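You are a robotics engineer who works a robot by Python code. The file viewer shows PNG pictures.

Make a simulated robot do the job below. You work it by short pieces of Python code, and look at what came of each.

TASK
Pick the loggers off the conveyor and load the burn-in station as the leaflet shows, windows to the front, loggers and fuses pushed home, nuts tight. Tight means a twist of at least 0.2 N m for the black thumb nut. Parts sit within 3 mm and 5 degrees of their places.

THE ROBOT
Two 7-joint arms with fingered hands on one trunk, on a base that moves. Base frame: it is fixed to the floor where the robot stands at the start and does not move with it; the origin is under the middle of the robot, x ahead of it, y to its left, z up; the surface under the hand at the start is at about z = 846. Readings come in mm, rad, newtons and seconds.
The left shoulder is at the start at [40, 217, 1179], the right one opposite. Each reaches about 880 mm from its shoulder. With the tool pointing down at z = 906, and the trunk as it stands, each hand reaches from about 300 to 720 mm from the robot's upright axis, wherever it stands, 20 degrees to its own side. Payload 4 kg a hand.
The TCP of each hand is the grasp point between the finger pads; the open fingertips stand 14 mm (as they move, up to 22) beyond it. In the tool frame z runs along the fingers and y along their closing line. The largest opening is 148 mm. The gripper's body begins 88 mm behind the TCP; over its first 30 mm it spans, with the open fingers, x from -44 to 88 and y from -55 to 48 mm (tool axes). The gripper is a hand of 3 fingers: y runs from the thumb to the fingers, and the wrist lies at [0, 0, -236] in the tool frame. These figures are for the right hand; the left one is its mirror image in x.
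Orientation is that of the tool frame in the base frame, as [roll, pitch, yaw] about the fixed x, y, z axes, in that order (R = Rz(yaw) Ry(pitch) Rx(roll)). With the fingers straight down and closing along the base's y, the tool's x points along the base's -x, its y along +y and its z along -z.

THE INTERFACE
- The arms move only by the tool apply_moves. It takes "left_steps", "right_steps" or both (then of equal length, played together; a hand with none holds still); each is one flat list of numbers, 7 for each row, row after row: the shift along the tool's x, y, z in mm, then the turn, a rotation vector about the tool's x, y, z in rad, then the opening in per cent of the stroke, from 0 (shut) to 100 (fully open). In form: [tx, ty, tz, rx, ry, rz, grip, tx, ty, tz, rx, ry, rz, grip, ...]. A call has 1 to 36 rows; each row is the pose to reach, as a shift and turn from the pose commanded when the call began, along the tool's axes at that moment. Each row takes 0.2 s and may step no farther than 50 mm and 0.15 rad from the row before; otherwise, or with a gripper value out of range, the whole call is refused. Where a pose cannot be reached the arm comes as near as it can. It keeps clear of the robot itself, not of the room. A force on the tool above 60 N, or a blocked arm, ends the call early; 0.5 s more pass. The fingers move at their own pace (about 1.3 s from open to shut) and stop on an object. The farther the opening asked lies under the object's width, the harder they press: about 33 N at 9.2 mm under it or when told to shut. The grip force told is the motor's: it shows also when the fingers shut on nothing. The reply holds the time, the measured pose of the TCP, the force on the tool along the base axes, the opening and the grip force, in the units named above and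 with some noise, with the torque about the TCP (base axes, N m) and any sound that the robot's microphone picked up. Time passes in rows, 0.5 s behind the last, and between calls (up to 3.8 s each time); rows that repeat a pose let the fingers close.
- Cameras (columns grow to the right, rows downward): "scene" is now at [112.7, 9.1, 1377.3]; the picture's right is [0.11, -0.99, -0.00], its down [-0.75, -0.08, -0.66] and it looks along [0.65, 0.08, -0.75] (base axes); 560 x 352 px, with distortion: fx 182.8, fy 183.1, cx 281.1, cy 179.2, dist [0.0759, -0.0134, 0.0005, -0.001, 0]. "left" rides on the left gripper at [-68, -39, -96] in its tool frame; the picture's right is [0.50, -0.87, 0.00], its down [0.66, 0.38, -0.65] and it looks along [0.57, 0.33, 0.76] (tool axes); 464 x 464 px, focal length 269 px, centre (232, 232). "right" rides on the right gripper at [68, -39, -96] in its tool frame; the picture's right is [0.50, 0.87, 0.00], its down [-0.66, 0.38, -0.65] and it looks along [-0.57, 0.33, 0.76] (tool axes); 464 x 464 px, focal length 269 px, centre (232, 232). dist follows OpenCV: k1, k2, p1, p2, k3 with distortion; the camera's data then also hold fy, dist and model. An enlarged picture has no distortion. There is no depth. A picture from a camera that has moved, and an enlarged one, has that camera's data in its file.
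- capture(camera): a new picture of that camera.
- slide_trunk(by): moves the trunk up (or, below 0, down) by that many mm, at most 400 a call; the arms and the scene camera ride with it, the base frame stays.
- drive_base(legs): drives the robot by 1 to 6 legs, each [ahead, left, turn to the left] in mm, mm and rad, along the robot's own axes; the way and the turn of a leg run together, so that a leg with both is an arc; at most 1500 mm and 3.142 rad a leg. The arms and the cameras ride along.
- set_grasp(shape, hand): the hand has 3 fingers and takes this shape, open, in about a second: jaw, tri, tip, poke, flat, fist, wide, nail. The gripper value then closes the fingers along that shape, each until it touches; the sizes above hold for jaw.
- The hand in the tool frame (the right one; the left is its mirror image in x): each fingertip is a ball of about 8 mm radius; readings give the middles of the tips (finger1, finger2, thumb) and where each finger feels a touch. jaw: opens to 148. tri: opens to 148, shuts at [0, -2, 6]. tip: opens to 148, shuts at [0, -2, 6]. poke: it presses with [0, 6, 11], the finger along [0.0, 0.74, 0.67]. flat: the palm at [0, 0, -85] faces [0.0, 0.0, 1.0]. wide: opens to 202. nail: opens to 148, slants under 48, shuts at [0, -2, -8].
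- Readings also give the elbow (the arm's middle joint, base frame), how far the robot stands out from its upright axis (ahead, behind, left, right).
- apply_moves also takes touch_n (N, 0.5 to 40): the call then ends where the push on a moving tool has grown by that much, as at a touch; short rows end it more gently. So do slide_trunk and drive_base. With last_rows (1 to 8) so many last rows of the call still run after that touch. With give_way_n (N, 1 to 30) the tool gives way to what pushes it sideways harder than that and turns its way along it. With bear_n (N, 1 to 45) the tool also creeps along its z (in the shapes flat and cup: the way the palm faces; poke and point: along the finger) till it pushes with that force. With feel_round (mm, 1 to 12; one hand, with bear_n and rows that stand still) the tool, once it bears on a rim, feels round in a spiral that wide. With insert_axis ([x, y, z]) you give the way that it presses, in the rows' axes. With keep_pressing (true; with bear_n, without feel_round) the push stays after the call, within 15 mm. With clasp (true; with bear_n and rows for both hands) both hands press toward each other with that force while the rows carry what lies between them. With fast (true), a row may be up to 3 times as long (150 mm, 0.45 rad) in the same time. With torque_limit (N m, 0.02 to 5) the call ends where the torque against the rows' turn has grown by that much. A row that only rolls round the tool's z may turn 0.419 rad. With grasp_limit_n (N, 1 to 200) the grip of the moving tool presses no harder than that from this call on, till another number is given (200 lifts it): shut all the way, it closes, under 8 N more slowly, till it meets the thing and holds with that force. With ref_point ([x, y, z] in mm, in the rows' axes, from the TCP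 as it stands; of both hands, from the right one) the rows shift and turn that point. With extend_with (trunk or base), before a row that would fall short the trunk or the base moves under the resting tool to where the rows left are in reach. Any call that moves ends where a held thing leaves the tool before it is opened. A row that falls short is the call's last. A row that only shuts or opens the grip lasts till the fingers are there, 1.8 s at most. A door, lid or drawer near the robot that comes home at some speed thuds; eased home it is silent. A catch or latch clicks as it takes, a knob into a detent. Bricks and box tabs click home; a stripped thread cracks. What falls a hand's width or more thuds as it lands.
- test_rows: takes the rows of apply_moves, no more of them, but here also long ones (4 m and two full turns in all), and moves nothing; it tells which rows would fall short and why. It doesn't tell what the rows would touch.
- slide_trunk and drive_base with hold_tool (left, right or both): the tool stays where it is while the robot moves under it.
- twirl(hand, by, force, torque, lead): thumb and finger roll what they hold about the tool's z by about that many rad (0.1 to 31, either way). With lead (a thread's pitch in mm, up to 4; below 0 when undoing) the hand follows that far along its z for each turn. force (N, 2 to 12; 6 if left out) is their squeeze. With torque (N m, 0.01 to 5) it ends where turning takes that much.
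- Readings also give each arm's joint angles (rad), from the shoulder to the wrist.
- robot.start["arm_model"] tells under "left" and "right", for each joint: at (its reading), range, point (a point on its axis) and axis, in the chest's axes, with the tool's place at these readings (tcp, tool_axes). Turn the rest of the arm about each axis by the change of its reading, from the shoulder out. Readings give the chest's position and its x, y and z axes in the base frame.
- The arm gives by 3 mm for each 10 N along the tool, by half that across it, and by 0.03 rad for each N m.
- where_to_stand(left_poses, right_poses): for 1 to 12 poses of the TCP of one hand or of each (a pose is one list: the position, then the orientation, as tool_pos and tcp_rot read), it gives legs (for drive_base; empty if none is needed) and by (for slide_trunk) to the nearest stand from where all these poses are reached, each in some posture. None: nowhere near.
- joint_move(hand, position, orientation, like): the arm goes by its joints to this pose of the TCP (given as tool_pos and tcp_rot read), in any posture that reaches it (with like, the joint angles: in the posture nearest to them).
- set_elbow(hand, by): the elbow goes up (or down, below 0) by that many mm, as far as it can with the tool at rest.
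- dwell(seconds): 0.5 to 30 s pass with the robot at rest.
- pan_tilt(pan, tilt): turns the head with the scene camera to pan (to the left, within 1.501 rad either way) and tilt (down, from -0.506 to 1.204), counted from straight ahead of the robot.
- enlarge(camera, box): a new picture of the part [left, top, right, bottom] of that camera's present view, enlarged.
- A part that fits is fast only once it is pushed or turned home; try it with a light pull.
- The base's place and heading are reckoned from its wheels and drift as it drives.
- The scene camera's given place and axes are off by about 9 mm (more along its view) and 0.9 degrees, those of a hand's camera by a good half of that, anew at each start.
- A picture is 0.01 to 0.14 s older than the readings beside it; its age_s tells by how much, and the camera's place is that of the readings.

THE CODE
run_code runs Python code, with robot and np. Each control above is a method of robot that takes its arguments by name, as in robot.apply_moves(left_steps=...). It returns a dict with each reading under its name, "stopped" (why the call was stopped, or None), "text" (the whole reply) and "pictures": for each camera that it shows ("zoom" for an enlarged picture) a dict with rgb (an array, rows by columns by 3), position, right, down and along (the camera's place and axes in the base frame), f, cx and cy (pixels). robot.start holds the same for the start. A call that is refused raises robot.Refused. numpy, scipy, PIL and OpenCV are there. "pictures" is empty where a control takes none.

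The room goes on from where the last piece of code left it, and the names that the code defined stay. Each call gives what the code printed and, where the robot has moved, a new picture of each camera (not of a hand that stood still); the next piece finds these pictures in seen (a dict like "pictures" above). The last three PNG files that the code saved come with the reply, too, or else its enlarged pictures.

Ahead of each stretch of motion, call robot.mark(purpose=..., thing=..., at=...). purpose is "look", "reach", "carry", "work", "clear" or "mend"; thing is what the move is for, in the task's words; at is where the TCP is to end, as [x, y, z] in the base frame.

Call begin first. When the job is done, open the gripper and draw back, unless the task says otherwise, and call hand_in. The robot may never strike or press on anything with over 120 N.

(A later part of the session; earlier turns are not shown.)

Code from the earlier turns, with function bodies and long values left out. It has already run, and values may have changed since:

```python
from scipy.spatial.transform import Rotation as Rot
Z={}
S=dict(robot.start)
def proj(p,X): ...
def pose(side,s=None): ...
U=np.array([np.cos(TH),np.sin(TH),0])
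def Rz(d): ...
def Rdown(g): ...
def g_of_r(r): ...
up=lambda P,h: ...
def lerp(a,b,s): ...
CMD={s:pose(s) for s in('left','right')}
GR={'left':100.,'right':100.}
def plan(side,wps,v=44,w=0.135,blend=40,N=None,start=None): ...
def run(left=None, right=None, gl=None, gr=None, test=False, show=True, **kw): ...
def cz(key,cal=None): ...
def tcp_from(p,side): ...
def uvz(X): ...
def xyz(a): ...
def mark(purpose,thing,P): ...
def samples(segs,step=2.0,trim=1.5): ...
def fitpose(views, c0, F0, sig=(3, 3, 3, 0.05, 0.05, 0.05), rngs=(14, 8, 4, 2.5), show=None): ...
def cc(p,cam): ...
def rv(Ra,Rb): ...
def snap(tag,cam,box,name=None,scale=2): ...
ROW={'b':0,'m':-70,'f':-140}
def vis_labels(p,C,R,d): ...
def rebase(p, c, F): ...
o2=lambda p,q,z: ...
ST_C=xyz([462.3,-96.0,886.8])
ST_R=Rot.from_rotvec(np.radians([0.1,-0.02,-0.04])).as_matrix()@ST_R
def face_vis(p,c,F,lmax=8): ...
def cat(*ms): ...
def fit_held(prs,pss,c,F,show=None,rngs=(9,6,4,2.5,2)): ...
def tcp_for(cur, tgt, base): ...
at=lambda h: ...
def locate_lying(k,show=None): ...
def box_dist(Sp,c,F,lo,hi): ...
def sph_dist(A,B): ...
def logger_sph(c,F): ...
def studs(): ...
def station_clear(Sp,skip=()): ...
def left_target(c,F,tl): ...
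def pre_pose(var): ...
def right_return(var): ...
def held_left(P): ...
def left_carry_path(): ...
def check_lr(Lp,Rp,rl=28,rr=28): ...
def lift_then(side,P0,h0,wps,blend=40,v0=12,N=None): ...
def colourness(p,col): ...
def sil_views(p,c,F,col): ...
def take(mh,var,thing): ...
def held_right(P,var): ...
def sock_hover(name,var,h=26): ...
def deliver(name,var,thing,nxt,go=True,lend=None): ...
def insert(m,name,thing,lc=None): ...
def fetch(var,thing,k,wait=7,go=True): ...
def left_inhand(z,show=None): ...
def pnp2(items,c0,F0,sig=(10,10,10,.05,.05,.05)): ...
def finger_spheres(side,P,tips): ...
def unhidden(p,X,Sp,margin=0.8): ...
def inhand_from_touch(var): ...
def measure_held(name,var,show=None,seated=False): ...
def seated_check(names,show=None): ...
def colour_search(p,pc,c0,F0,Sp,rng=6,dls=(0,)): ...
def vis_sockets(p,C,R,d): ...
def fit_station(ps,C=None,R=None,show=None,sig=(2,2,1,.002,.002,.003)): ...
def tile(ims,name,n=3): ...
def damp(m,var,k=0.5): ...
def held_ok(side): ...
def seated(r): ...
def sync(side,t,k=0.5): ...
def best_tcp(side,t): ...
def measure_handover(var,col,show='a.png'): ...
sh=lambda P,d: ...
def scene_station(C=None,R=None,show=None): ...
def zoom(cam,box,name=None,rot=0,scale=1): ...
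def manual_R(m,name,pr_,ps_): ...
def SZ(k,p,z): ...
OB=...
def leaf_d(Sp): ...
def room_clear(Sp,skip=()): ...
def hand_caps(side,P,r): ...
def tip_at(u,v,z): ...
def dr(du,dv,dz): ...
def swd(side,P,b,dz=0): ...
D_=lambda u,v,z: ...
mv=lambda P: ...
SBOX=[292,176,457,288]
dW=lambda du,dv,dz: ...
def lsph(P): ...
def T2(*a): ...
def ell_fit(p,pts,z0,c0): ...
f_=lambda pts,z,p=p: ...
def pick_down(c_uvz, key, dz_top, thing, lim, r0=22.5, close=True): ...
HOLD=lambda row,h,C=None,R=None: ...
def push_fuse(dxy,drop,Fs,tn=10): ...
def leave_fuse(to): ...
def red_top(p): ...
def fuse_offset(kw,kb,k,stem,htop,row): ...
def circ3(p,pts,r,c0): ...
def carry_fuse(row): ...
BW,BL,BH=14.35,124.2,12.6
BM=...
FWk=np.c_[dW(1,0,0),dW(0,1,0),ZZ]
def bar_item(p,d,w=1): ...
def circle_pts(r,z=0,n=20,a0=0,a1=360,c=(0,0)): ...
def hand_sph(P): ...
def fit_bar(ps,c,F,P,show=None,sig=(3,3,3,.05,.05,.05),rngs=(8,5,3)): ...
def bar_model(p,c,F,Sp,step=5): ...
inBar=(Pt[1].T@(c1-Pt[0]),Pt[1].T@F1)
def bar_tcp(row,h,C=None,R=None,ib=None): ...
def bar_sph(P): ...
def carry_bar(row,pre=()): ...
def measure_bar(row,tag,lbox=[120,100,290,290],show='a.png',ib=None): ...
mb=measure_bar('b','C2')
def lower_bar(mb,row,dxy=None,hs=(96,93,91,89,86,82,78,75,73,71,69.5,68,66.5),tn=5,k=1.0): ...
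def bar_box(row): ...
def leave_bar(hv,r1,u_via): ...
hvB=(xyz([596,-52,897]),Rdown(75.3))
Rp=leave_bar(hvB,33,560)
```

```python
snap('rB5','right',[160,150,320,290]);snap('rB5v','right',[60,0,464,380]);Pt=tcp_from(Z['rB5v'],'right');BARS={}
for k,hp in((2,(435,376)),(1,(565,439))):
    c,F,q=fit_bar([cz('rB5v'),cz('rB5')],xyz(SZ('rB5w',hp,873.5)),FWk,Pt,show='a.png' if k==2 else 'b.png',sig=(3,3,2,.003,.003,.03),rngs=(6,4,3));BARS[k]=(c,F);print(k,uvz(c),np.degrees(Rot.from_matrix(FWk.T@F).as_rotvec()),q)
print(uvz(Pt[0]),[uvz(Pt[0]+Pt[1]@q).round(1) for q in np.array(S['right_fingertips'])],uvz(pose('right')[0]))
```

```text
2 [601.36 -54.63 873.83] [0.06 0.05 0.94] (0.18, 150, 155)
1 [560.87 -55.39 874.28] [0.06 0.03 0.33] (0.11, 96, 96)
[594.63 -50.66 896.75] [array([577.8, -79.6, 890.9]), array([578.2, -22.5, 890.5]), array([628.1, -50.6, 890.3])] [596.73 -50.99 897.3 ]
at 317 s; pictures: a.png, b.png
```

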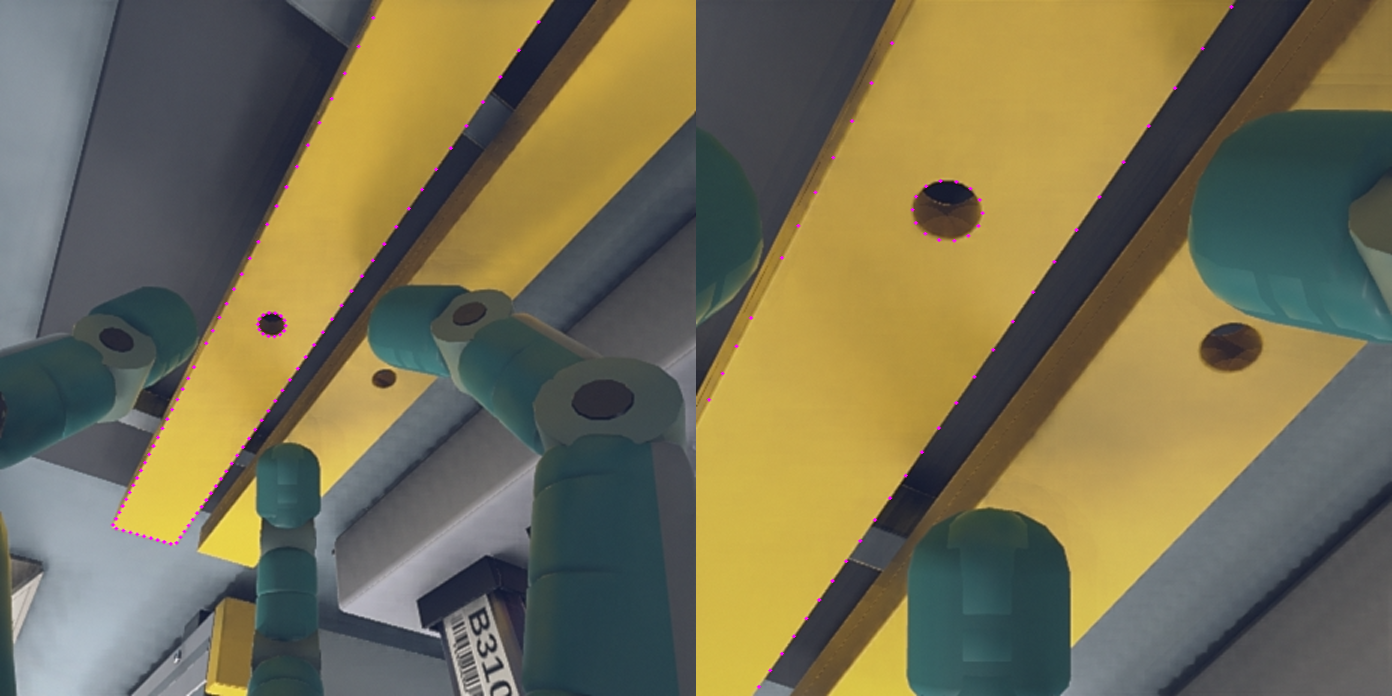

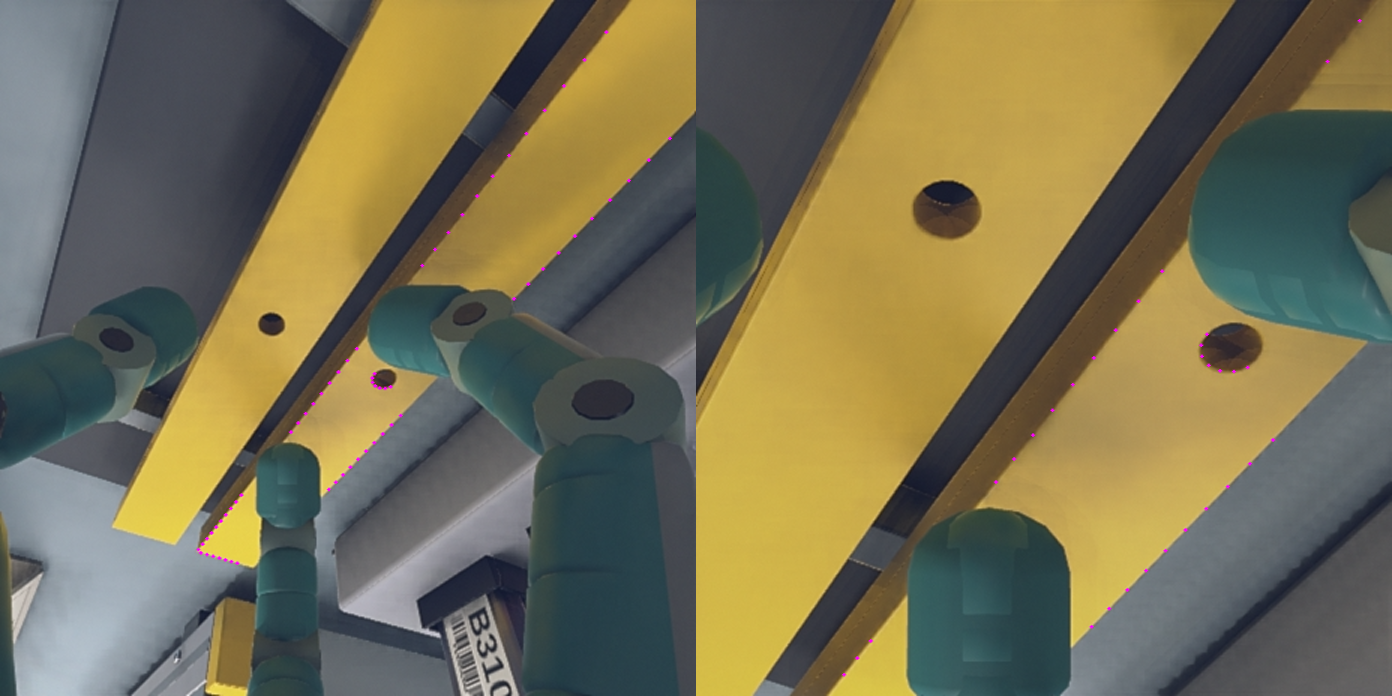

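```python
P0=CMD['right'];R2=Rz(.5)@P0[1]
pt=lambda du,dv,dz:(P0[0]+dW(du,dv,dz),R2)
Rp=[pt(2.4,-2.8,-4),pt(3.3,-3.9,-8),pt(3.3,-3.9,-10.5),pt(3.3,-3.9,-12.5),pt(3.3,-3.9,-14.5),pt(3.3,-3.9,-16)]
Rp+=[pt(6.3,-3.9,-16),pt(11,-3.9,-16),pt(15.5,-3.9,-16.3)]
mark('work','yellow bar',pt(15.5,-3.9,-12))
r=run(None,Rp,None,GR['right'],touch_n=2,last_rows=3)
CMD['right']=(CMD['right'][0],R2)
snap('rB6','right',[160,150,320,290]);snap('rB6v','right',[60,0,464,380]);Pt=tcp_from(Z['rB6v'],'right')
for k,du in((2,11),(1,0)):
    c,F,q=fit_bar([cz('rB6v'),cz('rB6')],BARS[k][0]+dW(du,0,0),BARS[k][1],Pt,show='a.png' if k==2 else None,sig=(4,3,2,.003,.003,.03),rngs=(12,6,4,3));print(k,uvz(c),np.degrees(Rot.from_matrix(FWk.T@F).as_rotvec()),q);BARS[k+10]=(c,F)
print(uvz(Pt[0]),[uvz(Pt[0]+Pt[1]@q).round(1) for q in np.array(S['right_fingertips'])],uvz(pose('right')[0]))
```

```text
t 319.9 stopped: None
  right [ 576.8 -211.6  879.9] err [ 0.6   0.66 -0.8 ] [-0.07  0.17 -0.08] F [-0.3, 0.1, 1.2] T [-0.03, 0.0, 0.03] op 51.0 gf 0.1 tips [[28.9, 16.9, 5.9], [-29.3, 17.4, 5.9], [0.0, -33.5, 6.4]]
  + right joints allow a turn about the tool's z of : [2.967, -3.316]
2 [615.92 -55.07 874.25] [-0.06  0.16  0.75] (0.17, 134, 139)
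1 [560.33 -55.19 874.36] [-0.    0.29  0.69] (0.14, 82, 85)
[611.79 -55.57 880.83] [array([595.2, -84.7, 875.1]), array([594.1, -26.5, 874.8]), array([645.3, -55.2, 874.4])] [611.91 -55.1  879.9 ]
at 320 s; pictures: scene, right, a.png
```

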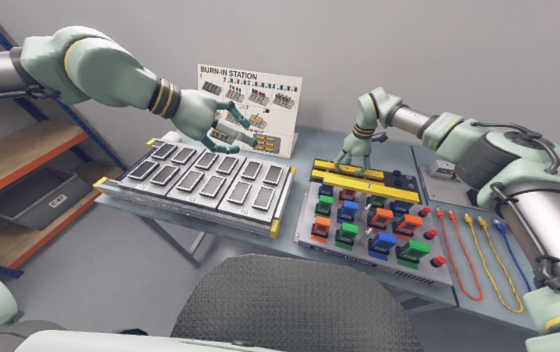

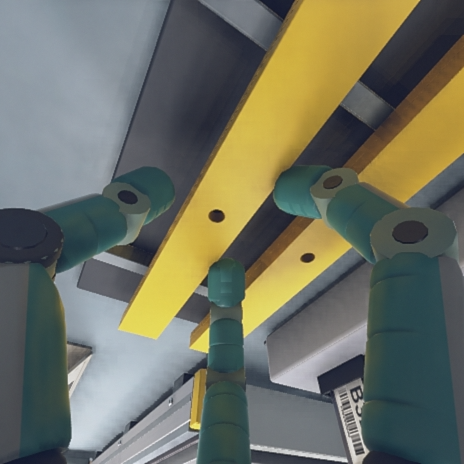

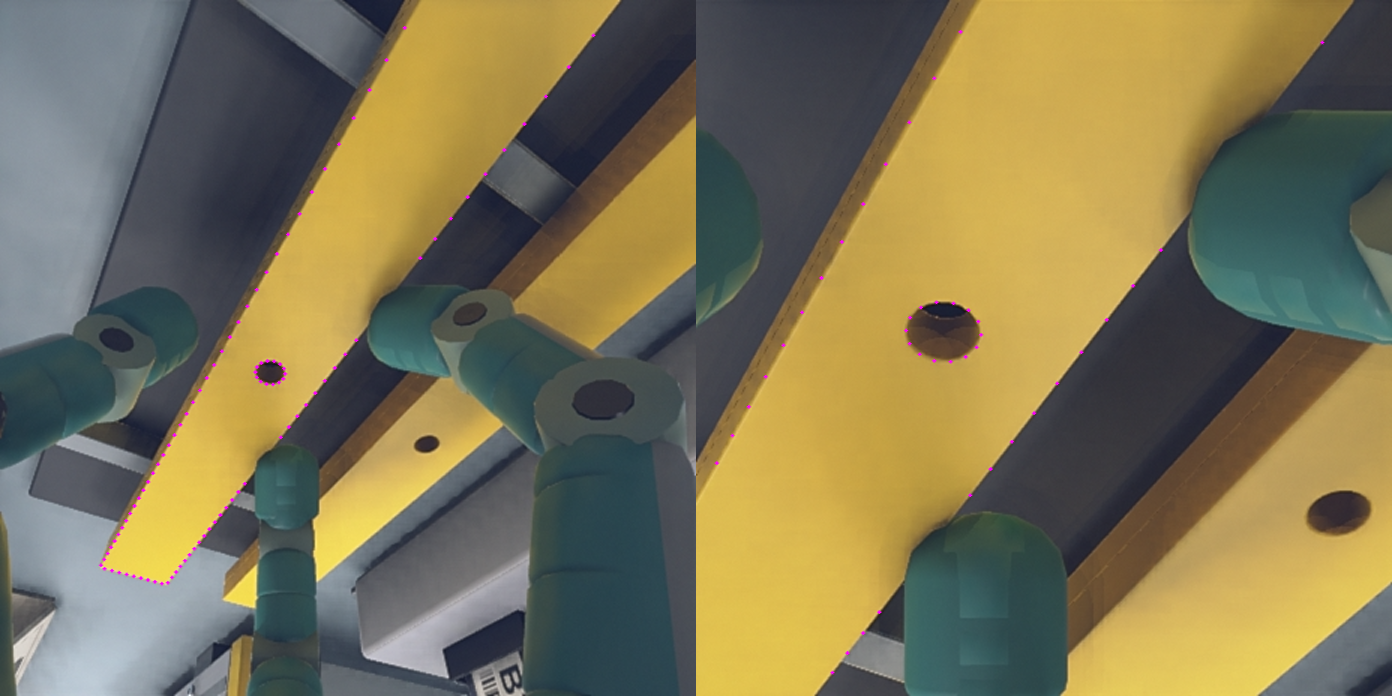

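```python
P0=CMD['right'];pt=lambda du,dv,dz:(P0[0]+dW(du,dv,dz),R2);g=pt(-4.6,0.3,-7.6)
mark('reach','yellow bar',g)
r=run(None,[pt(-3,.3,-2),pt(-4.6,.3,-5.5),g,g],None,[GR['right']]*3+[0],grasp_limit_n=13)
snap('rB7','right',[160,160,320,300],'a.png',2);print(uvz(pose('right')[0]))
```

```text
t 322.8 stopped: None
  right [ 572.9 -210.4  871.3] err [ 1.07  0.38 -1.8 ] [-0.07  0.17 -0.08] F [-0.3, -0.9, 0.7] T [-0.01, 0.0, 0.02] op 35.3 gf 12.9 tips [[11.4, 11.9, 1.9], [-10.2, 11.9, 2.7], [-0.1, -28.1, 6.1]]
  + right_touch : [[11.9, 5.6, 4.1], [-10.4, 5.2, 4.0], [0.8, -22.7, 5.4]]
  + right joints allow a turn about the tool's z of : [2.967, -3.316]
[607.83 -54.95 871.3 ]
at 323 s; pictures: scene, right, a.png
```

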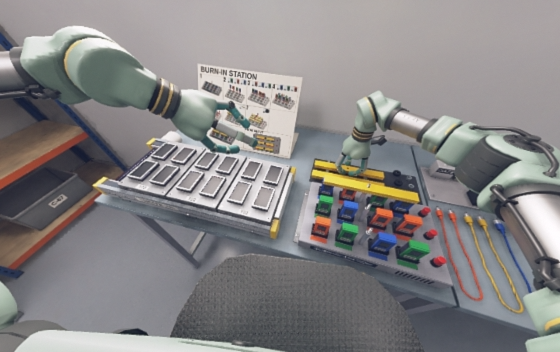

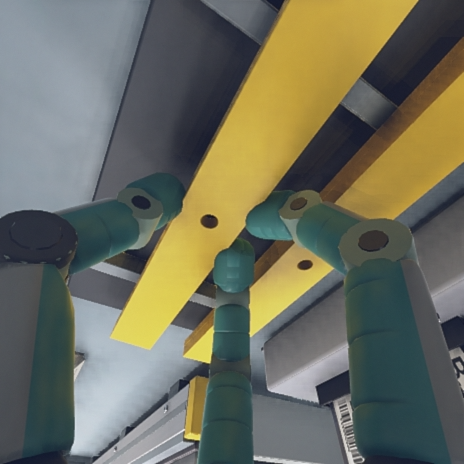

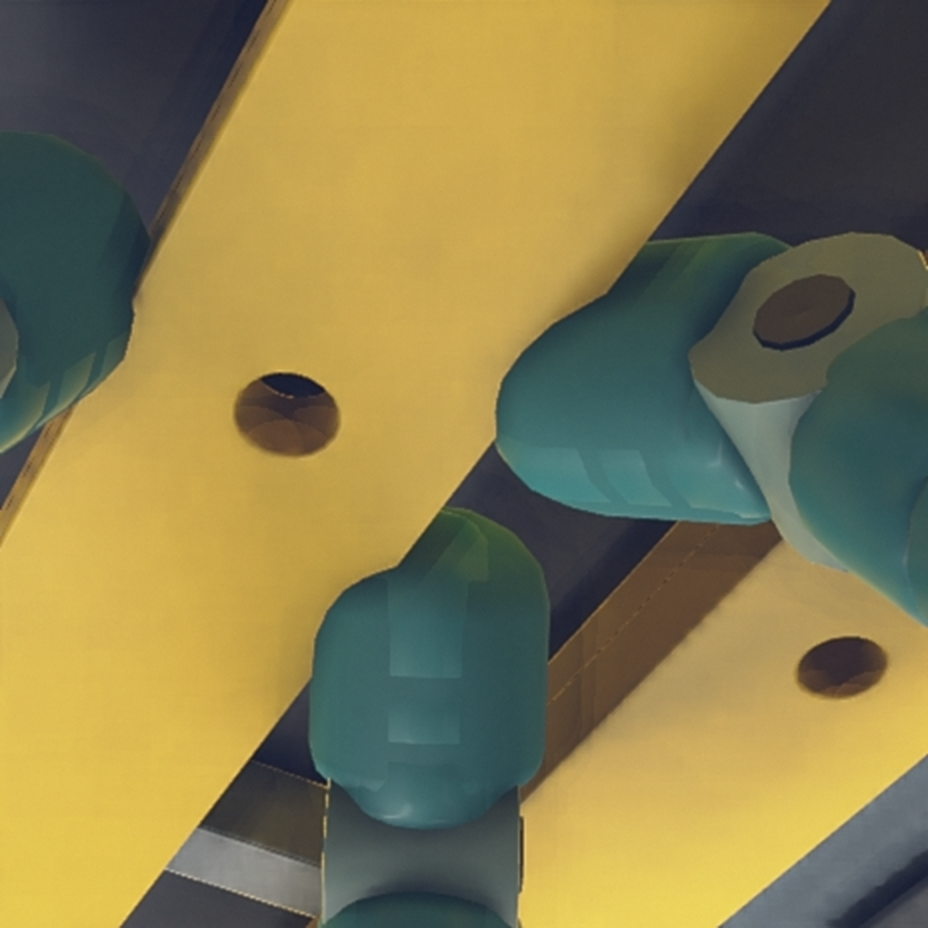

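```python
inBar=(np.array([.3,-8.3,-1.6]),inBar[1]);P0=CMD['right']
r=carry_bar('m',pre=[up(P0,3),up(P0,10),up(P0,24),up(P0,44)])
if r and not r['stopped']: mb=measure_bar('m','D1')
```

```text
16 [74, 77, 82, 87, 88, 86, 87, 75, 55, 34, 19, 21, 21, 20, 12, 8] 332
every row is in reach
t 326.4 stopped: None
  right [ 345.3 -193.   985. ] err [-0.94 -0.63  0.67] [0.3  0.07 0.04] F [-0.1, -0.2, 0.2] T [-0.02, 0.03, 0.03] op 34.1 gf 12.9 tips [[10.6, 10.9, 1.7], [-10.6, 10.1, 1.7], [-0.1, -28.1, 6.1]]
  + right_touch : [[10.0, 5.3, 3.4], [-9.9, 5.8, 4.9], [-0.1, -23.1, 6.1]]
  + right joints allow a turn about the tool's z of : [2.443, -4.189]
station scene [464.75 -94.51 886.71] (0.08, 277, 277) left [461.87 -93.6  886.81] [-0.06  0.07  0.06] (0.06, 85, 87)
by the hand [ -0.85  -1.87 101.55] [0.72 0.29 0.56] (0.25, 103, 121) in tool [  2.96 -10.1   -3.98] 
from outside [ -0.49  -0.73 100.07] [ 0.86 -2.23  0.21] (0.37, 194, 234)
at 326 s; pictures: scene, right, a.png
```

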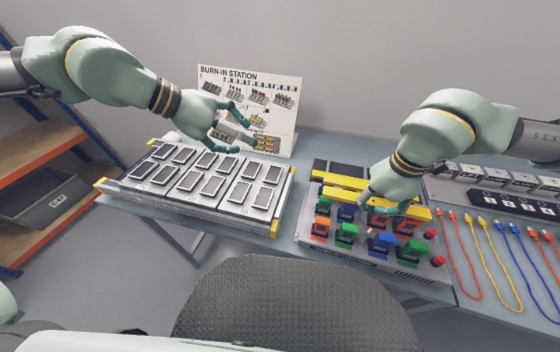

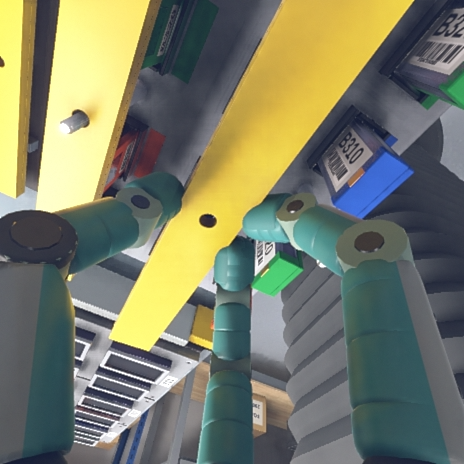

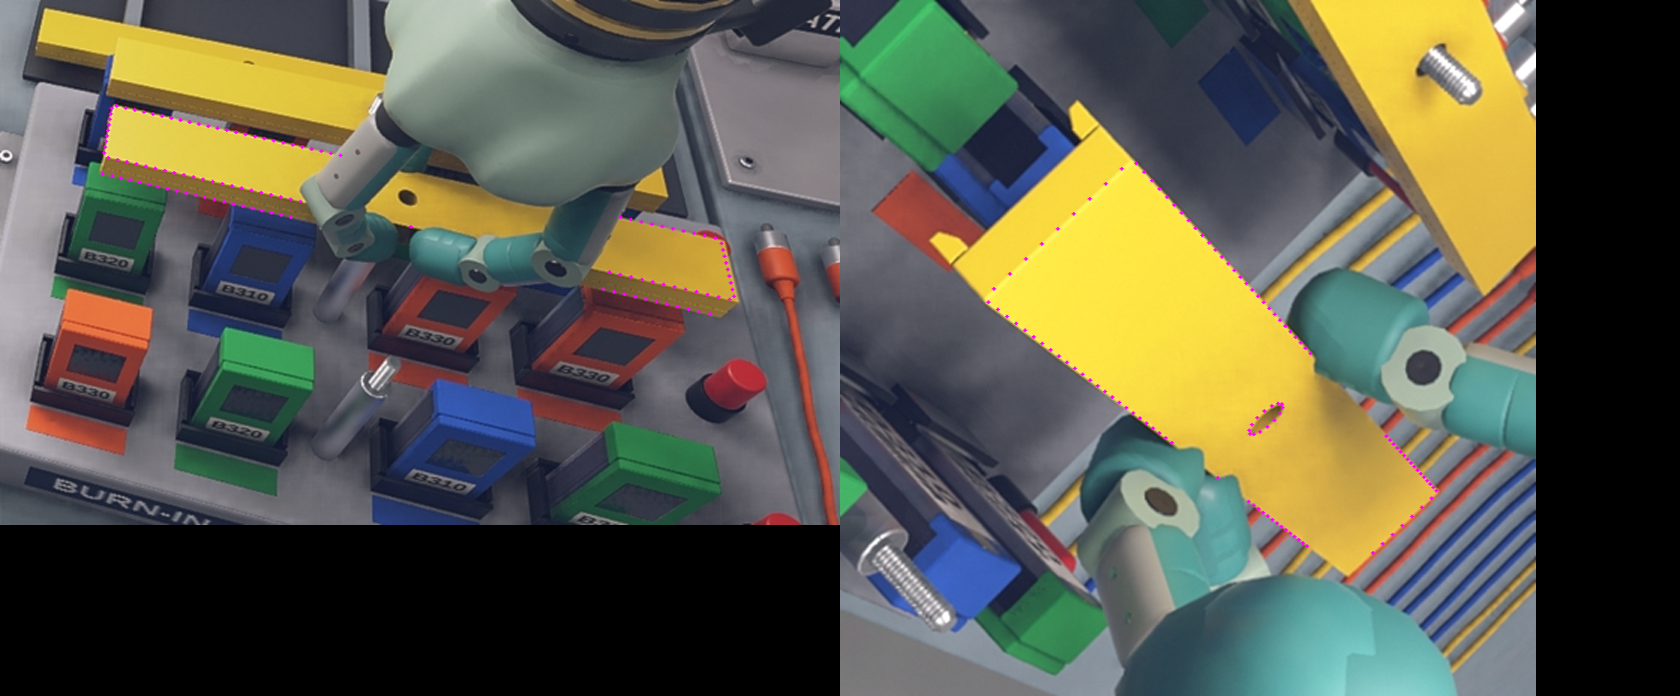

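```python
r=lower_bar(mb,'m',[.4,.5],k=.8)
mb2=measure_bar('m','D2')
```

```text
t 329.4 stopped: stopped in row 13 (right hand): the force on the tool changed by as much as was asked; the commanded pose now lies on the row's line, as far along as the tool got
  right [ 347.3 -190.7  958.1] err [0.61 1.22 7.09] [-0.27 -0.08  0.09] F [0.1, -0.3, 0.0] T [0.01, 0.02, -0.06] op 34.2 gf 13.2 tips [[10.2, 12.8, 2.5], [-9.0, 12.4, 1.9], [-0.1, -28.1, 6.1]]
  + right_touch : [[9.4, 5.5, 2.7], [-9.0, 5.9, 4.9], [-0.1, -24.0, 6.0]]
  + right joints allow a turn about the tool's z of : [2.443, -4.189]
  + stopped in row 13 (right hand) : the force on the tool changed by as much as was asked; the commanded pose now lies on the row's line, as far along as the tool got
moved [  1.35   2.69 -26.9 ] top now at about 73.16222363527358
station scene [464.66 -94.51 886.95] (0.08, 297, 297) left [464.59 -89.72 889.64] [-0.31 -1.11  1.72] (0.19, 53, 55)
by the hand [ 0.62 -0.67 75.92] [-0.78  0.45  0.17] (0.23, 109, 127) in tool [ 2.98 -9.59 -5.09] 
from outside [-1.48  2.66 73.76] [-2.16  0.25 -1.65] (0.37, 223, 270)
at 329 s; pictures: scene, right, a.png
```

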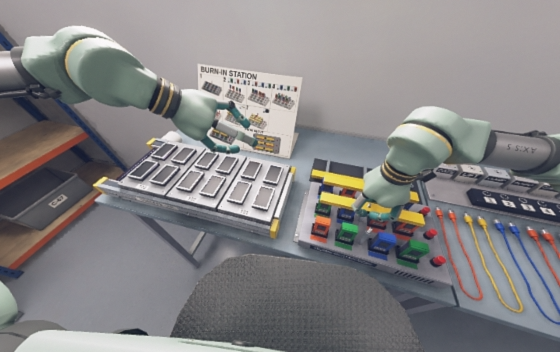

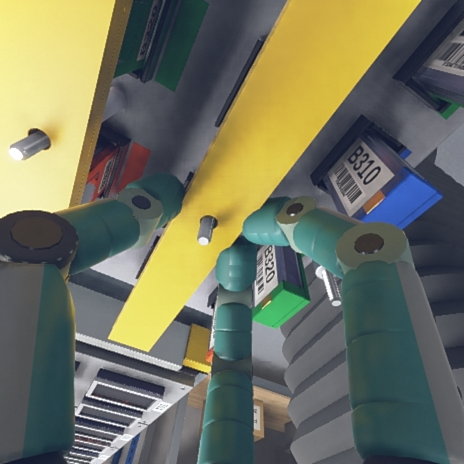

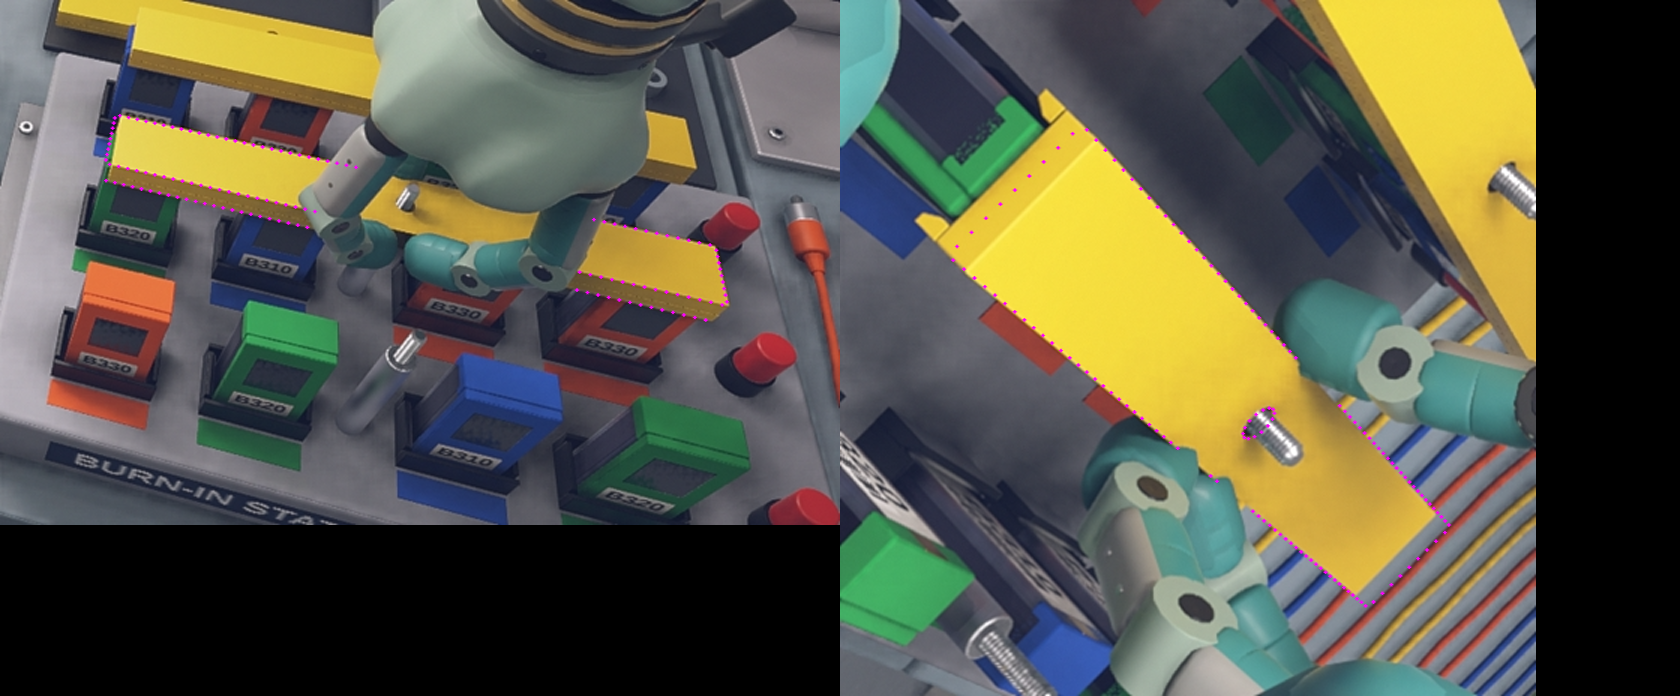

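```python
OB['barm']=bar_box('m');OB['bars']=((544,-182,846),(576,74,873.5))
hvB=(xyz([553.5,-55,897]),Rdown(75.3));Rp=leave_bar(hvB,33,545)
rt=run(None,Rp,None,g_of_r(33.2),test=True)
if min(room_clear(hand_caps('right',P,33))[1] for P in Rp[4:])>6:
    mark('reach','yellow bar',hvB);r=run(None,Rp,None,g_of_r(33.2))
    snap('rB8','right',[160,150,320,290]);snap('rB8v','right',[60,0,464,380]);Pt=tcp_from(Z['rB8v'],'right')
    c,F,q=fit_bar([cz('rB8v'),cz('rB8')],*BARS[11],Pt,show='a.png',sig=(3,3,2,.003,.003,.03),rngs=(12,6,4,3));print(uvz(c),np.degrees(Rot.from_matrix(FWk.T@F).as_rotvec()),q)
    print(uvz(Pt[0]),[uvz(Pt[0]+Pt[1]@q).round(1) for q in np.array(S['right_fingertips'])],uvz(pose('right')[0]))
```

```text
13 [('barm', 4), ('barm', 22), ('loggers', 18), ('loggers', 21), ('loggers', 20), ('barb', 35), ('barb', 43), ('barb', 35), ('bars', 19), ('bars', 11)]
every row is in reach
t 333.1 stopped: None
  right [ 519.8 -196.8  895.9] err [-0.6  -0.42 -1.1 ] [ 0.03 -0.1  -0.15] F [0.1, 0.5, -0.1] T [0.0, 0.01, 0.01] op 50.4 gf 0.1 tips [[28.8, 17.0, 5.9], [-28.3, 16.7, 6.1], [-0.1, -33.3, 6.1]]
  + right joints allow a turn about the tool's z of : [2.793, -3.491]
[559.03 -54.65 874.38] [0.15 0.34 0.72] (0.13, 148, 152)
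[551.88 -54.76 896.73] [array([535. , -83.6, 890.8]), array([535.1, -26.5, 890.6]), array([585.2, -54.6, 890.7])] [553.02 -55.56 895.9 ]
at 333 s; pictures: scene, right, a.png
```

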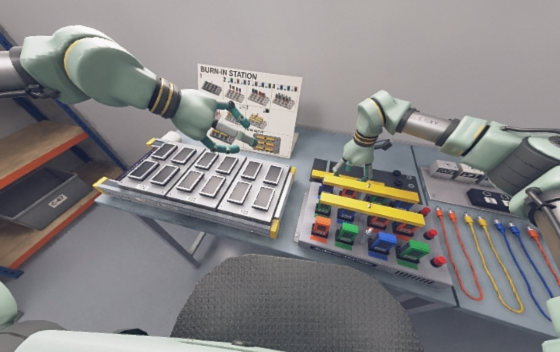

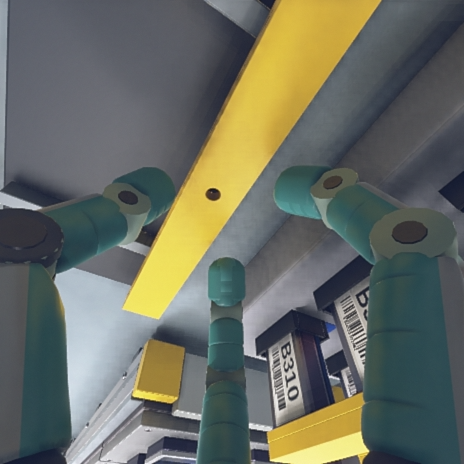

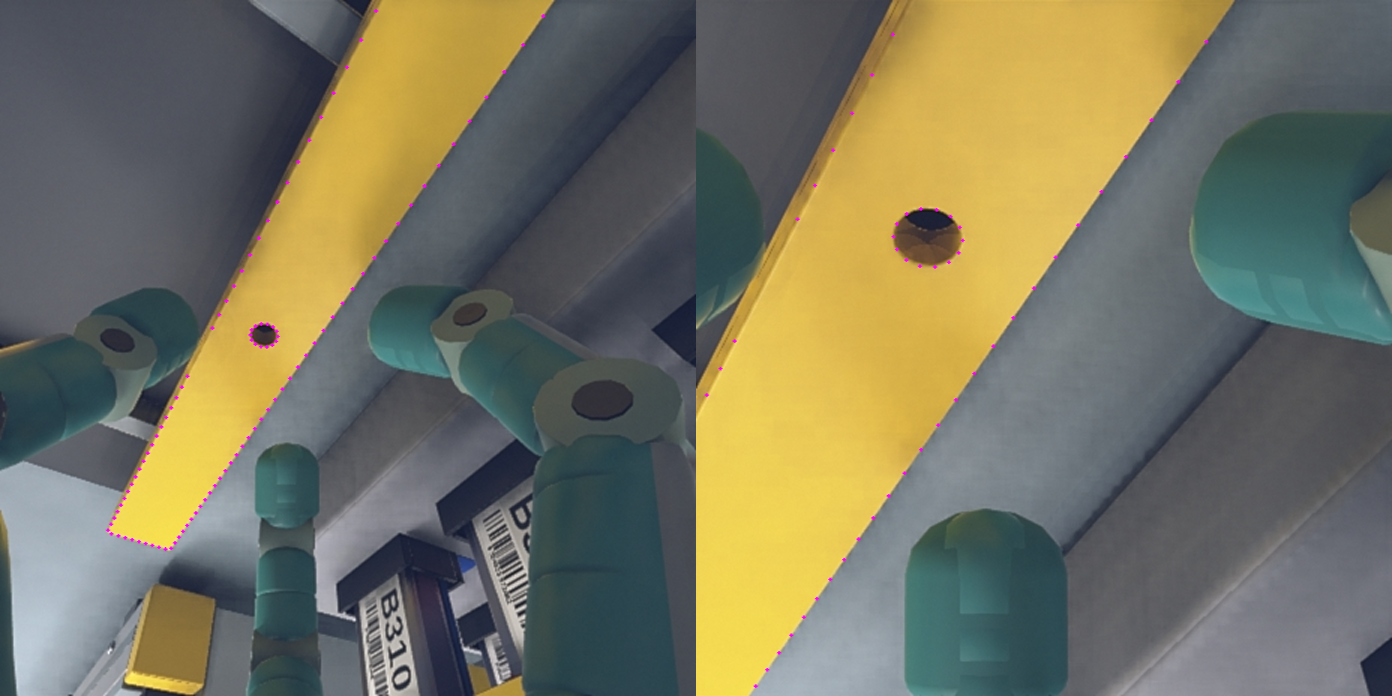

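```python
P0=CMD['right'];R2=Rz(.5)@P0[1];pt=lambda du,dv,dz:(P0[0]+dW(du,dv,dz),R2);g=pt(-.8,0,-23.3)
mark('reach','yellow bar',g)
r=run(None,[pt(-.5,0,-5),pt(-.8,0,-13),pt(-.8,0,-20),g,g],None,[GR['right']]*4+[0],grasp_limit_n=13)
def measure_bar(row,tag,lbox=[100,100,290,330],show='a.png',ib=None):
    ib=ib or inBar
    snap('r'+tag+'w','right',[60,0,464,380]);snap('r'+tag,'right',[160,160,320,300]);Pt=tcp_from(Z['r'+tag+'w'],'right')
    c0,F0=Pt[0]+Pt[1]@ib[0],Pt[1]@ib[1]
    cr_,Fr_,qr=fit_bar([cz('r'+tag+'w'),cz('r'+tag)],c0,F0,Pt,rngs=(10,6,4))
    sc_=cc(robot.capture(camera='scene')['pictures']['scene'],'s');uv=proj(sc_,cr_+np.array([BM[k] for k in BM])@Fr_.T);lo=uv.min(0)-8;hi=uv.max(0)+8
    snap('s'+tag+'w','scene',SBOX);snap('s'+tag,'scene',[int(lo[0]),int(lo[1])-10,int(hi[0]),int(hi[1])+25])
    lc_=cc(robot.capture(camera='left')['pictures']['left'],'l');uv=proj(lc_,cr_+np.array([BM[k] for k in BM])@Fr_.T);lo=uv.min(0)-10;hi=uv.max(0)+10
    snap('l'+tag+'w','left',lbox);snap('l'+tag,'left',[int(lo[0]),int(lo[1]),int(hi[0]),int(hi[1])])
    cS,FS,q1=fit_station([cz('s'+tag+'w'),cz('s'+tag)],ST_C+2*U)
    pl=cz('l'+tag+'w');cL,FL=xyz([462.3,-94.2,886.9]),Rot.from_rotvec(np.radians([-.13,.1,0])).as_matrix()@ST_R
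    Mb=samples([((BW,BL,72.2),(BW,-BL,72.2)),((-BW,BL,72.2),(-BW,-BL,72.2)),((BW,BL,72.2),(-BW,BL,72.2))],8,2)
    for rg,d_ in(((5,3),2.5),((2.5,2),1.)): cL,FL,q2=fitpose([(pl,cat(vis_labels(pl,cL,FL,d_),vis_sockets(pl,cL,FL,d_),Mb))],cL,FL,sig=(.7,.7,.5,.001,.001,.001),rngs=rg)
    print('station scene',uvz(cS),q1,'left',uvz(cL),rv(FL,ST_R),q2)
    s_=rebase(cz('s'+tag),cS,FS);l_=rebase(cz('l'+tag),cL,FL)
    Ps=(ST_R.T@(Pt[0]-ST_C),ST_R.T@Pt[1]);c0s,F0s=ST_R.T@(cr_-ST_C),ST_R.T@Fr_
    Sp=hand_sph(Ps);Ll=finger_spheres('left',(FL.T@(pose('left')[0]-cL),FL.T@pose('left')[1]),S['left_fingertips'])
    def mdl(p,c,F):
        P,Tn=bar_model(p,c,F,Sp,4)
        if p is l_: ok=unhidden(p,c+P@F.T,Ll,1);P,Tn=P[ok],Tn[ok]
        return P,Tn
    ang_=lambda F:np.degrees(Rot.from_matrix(F).as_rotvec())
    print('by the hand',c0s-[ROW[row],0,0],ang_(F0s),qr,'in tool',Pt[1].T@(cr_-Pt[0]))
    for views in([s_],[s_,l_]):
        c,F=c0s+[0,1.2,-1.8],F0s
        for rg in((12,8,5),(4,3),(2.5,2)): c,F,q=fitpose([(p,mdl(p,c,F)) for p in views],c,F,sig=(3,3,1.5,.02,.02,.01),rngs=rg,show=show)
        print('from outside',len(views),c-[ROW[row],0,0],ang_(F),q)
    return dict(c=c,F=F,ch=c0s,Fh=F0s,Pt=Pt)
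if held_ok('right'):
    inBar=(np.array([.8,-8.3,-1.6]),inBar[1]@Rot.from_rotvec(np.radians([0,-1.3,0])).as_matrix());P0=CMD['right']
    r=carry_bar('f',pre=[up(P0,3),up(P0,10),up(P0,24),up(P0,44)])
    if r and not r['stopped']: mb=measure_bar('f','E1')
```

```text
t 335.4 stopped: None
  right [ 519.1 -196.9  870.9] err [-0.53 -0.72 -2.8 ] [-0.08 -0.07 -0.25] F [0.4, -0.4, -0.4] T [-0.02, -0.02, 0.03] op 35.5 gf 12.5 tips [[16.7, 12.3, 3.9], [-15.8, 13.7, 4.3], [0.4, -27.7, 5.9]]
  + right_touch : [[16.2, 6.9, 3.2], [-16.7, 6.7, 4.3], [-1.0, -22.0, 5.4]]
  + right joints allow a turn about the tool's z of : [2.793, -3.665]
17 [24, 26, 30, 36, 37, 43, 46, 39, 27, 17, 21, 19, 21, 20, 21, 12, 8] 271
every row is in reach
t 339.8 stopped: None
  right [ 277.3 -175.2  985. ] err [-1.32 -1.14  0.47] [-0.03  0.41 -0.01] F [0.2, 0.2, -1.0] T [0.0, 0.0, 0.02] op 31.6 gf 13.1 tips [[9.3, 12.9, 2.4], [-8.5, 12.0, 1.9], [0.4, -27.7, 5.9]]
  + right_touch : [[8.8, 6.7, 3.5], [-8.9, 5.9, 5.1], [0.0, -23.4, 6.0]]
  + right joints allow a turn about the tool's z of : [2.269, -4.538]
station scene [464.67 -94.56 886.9 ] (0.08, 269, 269) left [461.56 -93.55 887.15] [-0.17  0.1  -0.12] (0.18, 130, 130)
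by the hand [ -0.42  -1.81 102.78] [-0.78  2.03  0.11] (0.23, 107, 131) in tool [ 1.28 -9.34 -3.93]
from outside 1 [ -5.22   0.82 104.16] [ 0.5  -0.01  0.37] (0.06, 120, 126)
from outside 2 [-2.09  0.35 99.05] [-0.08  0.73 -0.01] (0.25, 193, 225)
at 340 s; pictures: scene, right, a.png
```

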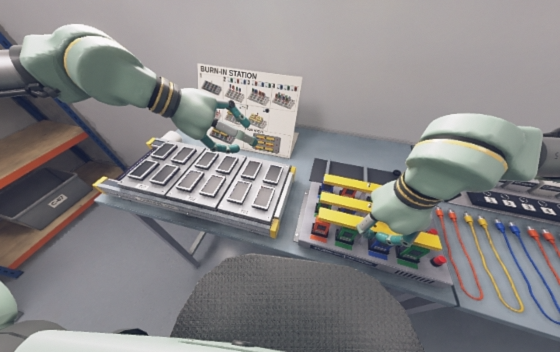

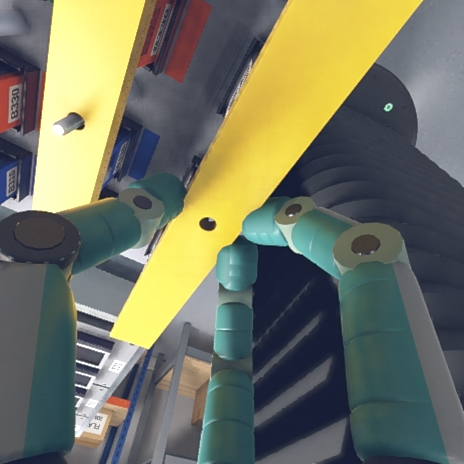

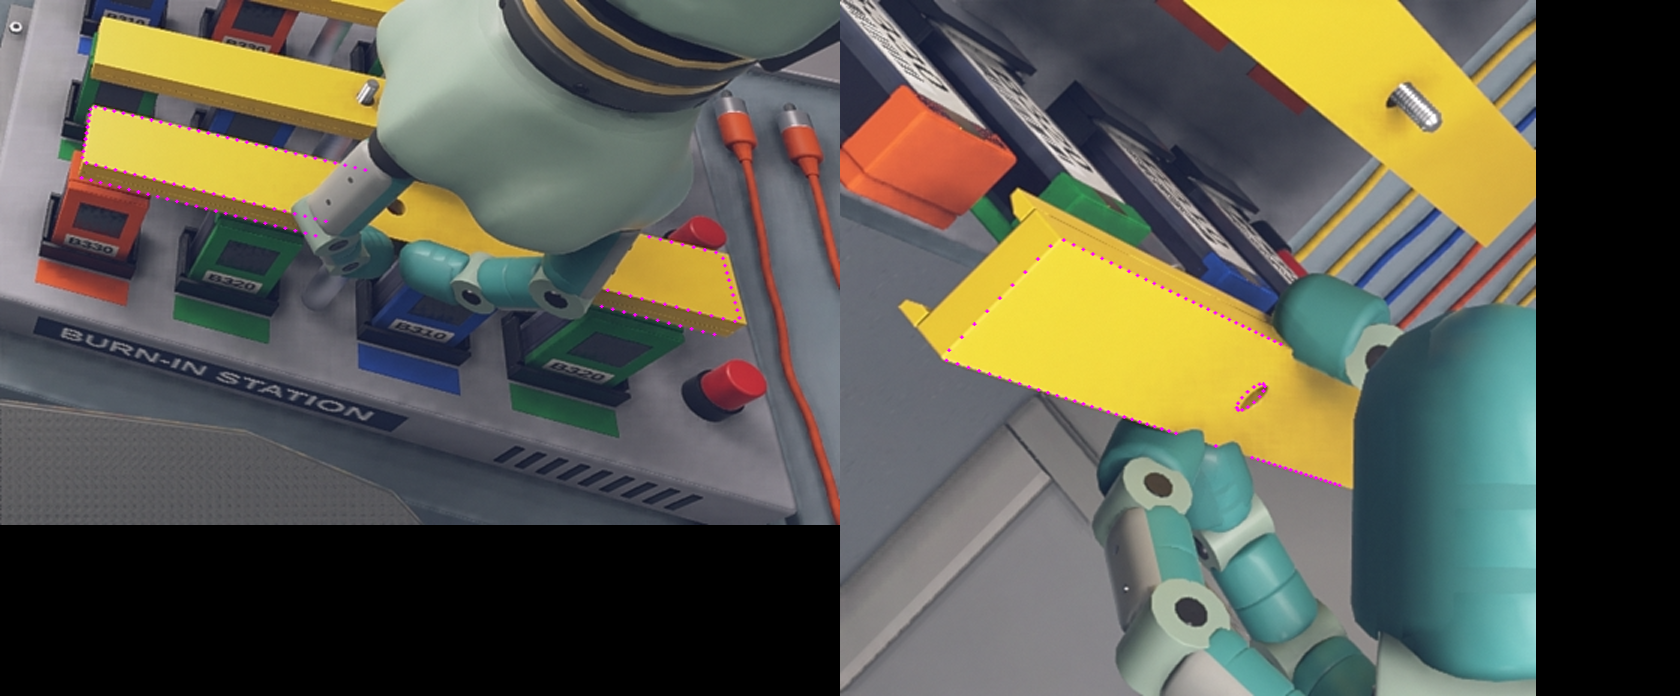

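```python
snap('rE2','right',[186,202,232,248],'a.png',2);snap('rE3','right',[40,95,100,155],'b.png',2)
p=cz('rE2');tipF=ST_C+ST_R@[-140,0,83];print((proj(p,tipF)*2).round(),(proj(cz('rE3'),[ST_C+ST_R@[-70,0,83],ST_C+ST_R@[-70,0,72.2]])*2).round(),'px/mm',2*p['f']/np.linalg.norm(tipF-p['position']))
```

```text
[[492.  -4.]] [[361. 485.]
 [566. 369.]] px/mm 40.70515172082891
at 340 s; pictures: a.png, b.png
```

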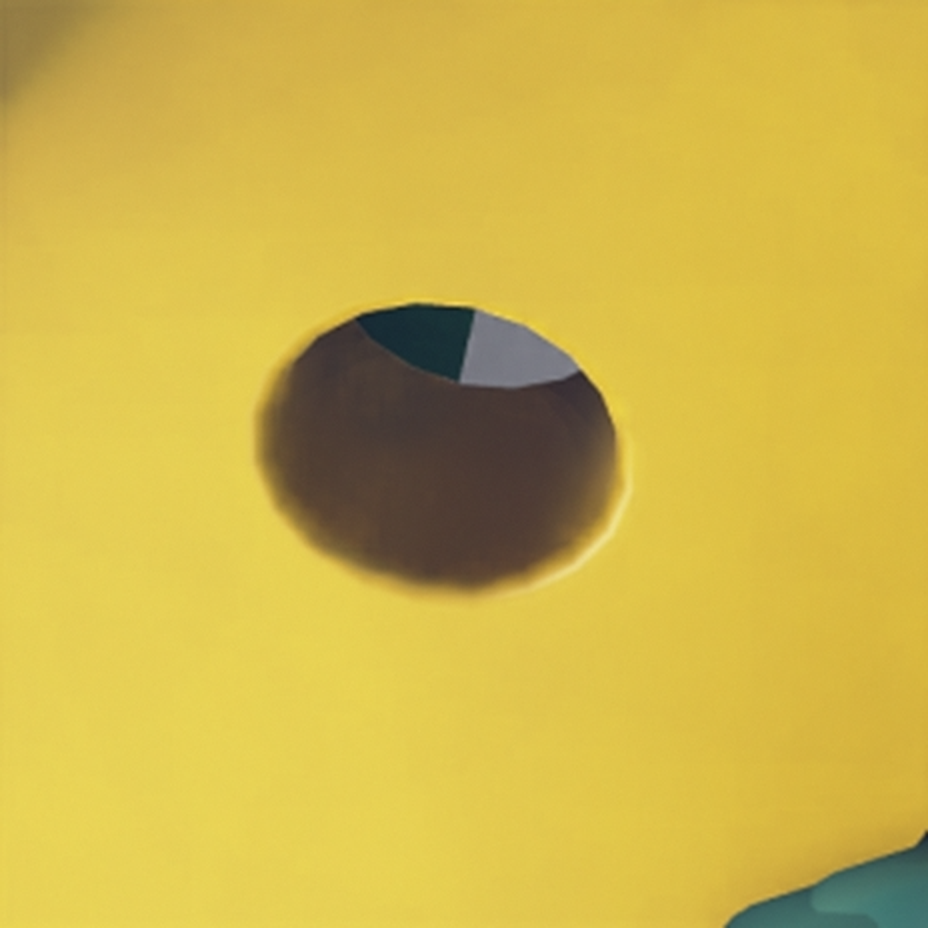

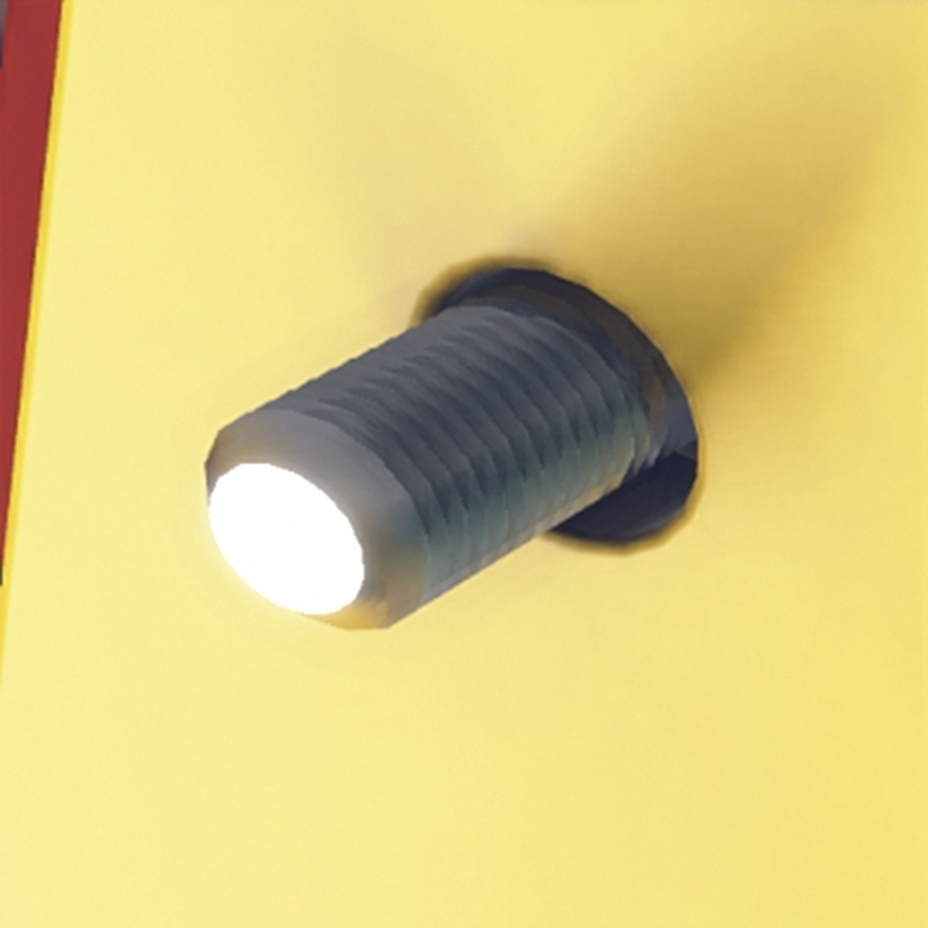

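```python
mb['c']=np.array([-141.8,-.3,100.3]);mb['F']=Rot.from_rotvec(np.radians([0,.6,.15])).as_matrix()
r=lower_bar(mb,'f',[1.3,-.2],k=.8)
snap('rE4','right',[160,160,320,300],'a.png',2);snap('lE4','left',[130,200,250,300],'b.png',2)
```

```text
t 342.5 stopped: stopped in row 11 (right hand): the force on the tool changed by as much as was asked; the commanded pose now lies on the row's line, as far along as the tool got
  right [ 280.3 -174.8  958. ] err [ 0.44 -0.28  7.34] [ 0.03  0.42 -0.01] F [-0.5, -0.5, 1.0] T [-0.01, 0.02, 0.02] op 31.8 gf 13.1 tips [[9.3, 12.9, 2.4], [-8.5, 12.0, 1.9], [0.4, -27.7, 5.9]]
  + right_touch : [[9.2, 5.4, 4.9], [-9.1, 6.7, 4.1], [-0.7, -23.5, 5.9]]
  + right joints allow a turn about the tool's z of : [2.269, -4.538]
  + stopped in row 11 (right hand) : the force on the tool changed by as much as was asked; the commanded pose now lies on the row's line, as far along as the tool got
moved [  2.8   1.1 -27. ] top now at about 73.29829566111884
at 343 s; pictures: scene, right, a.png, b.png
```

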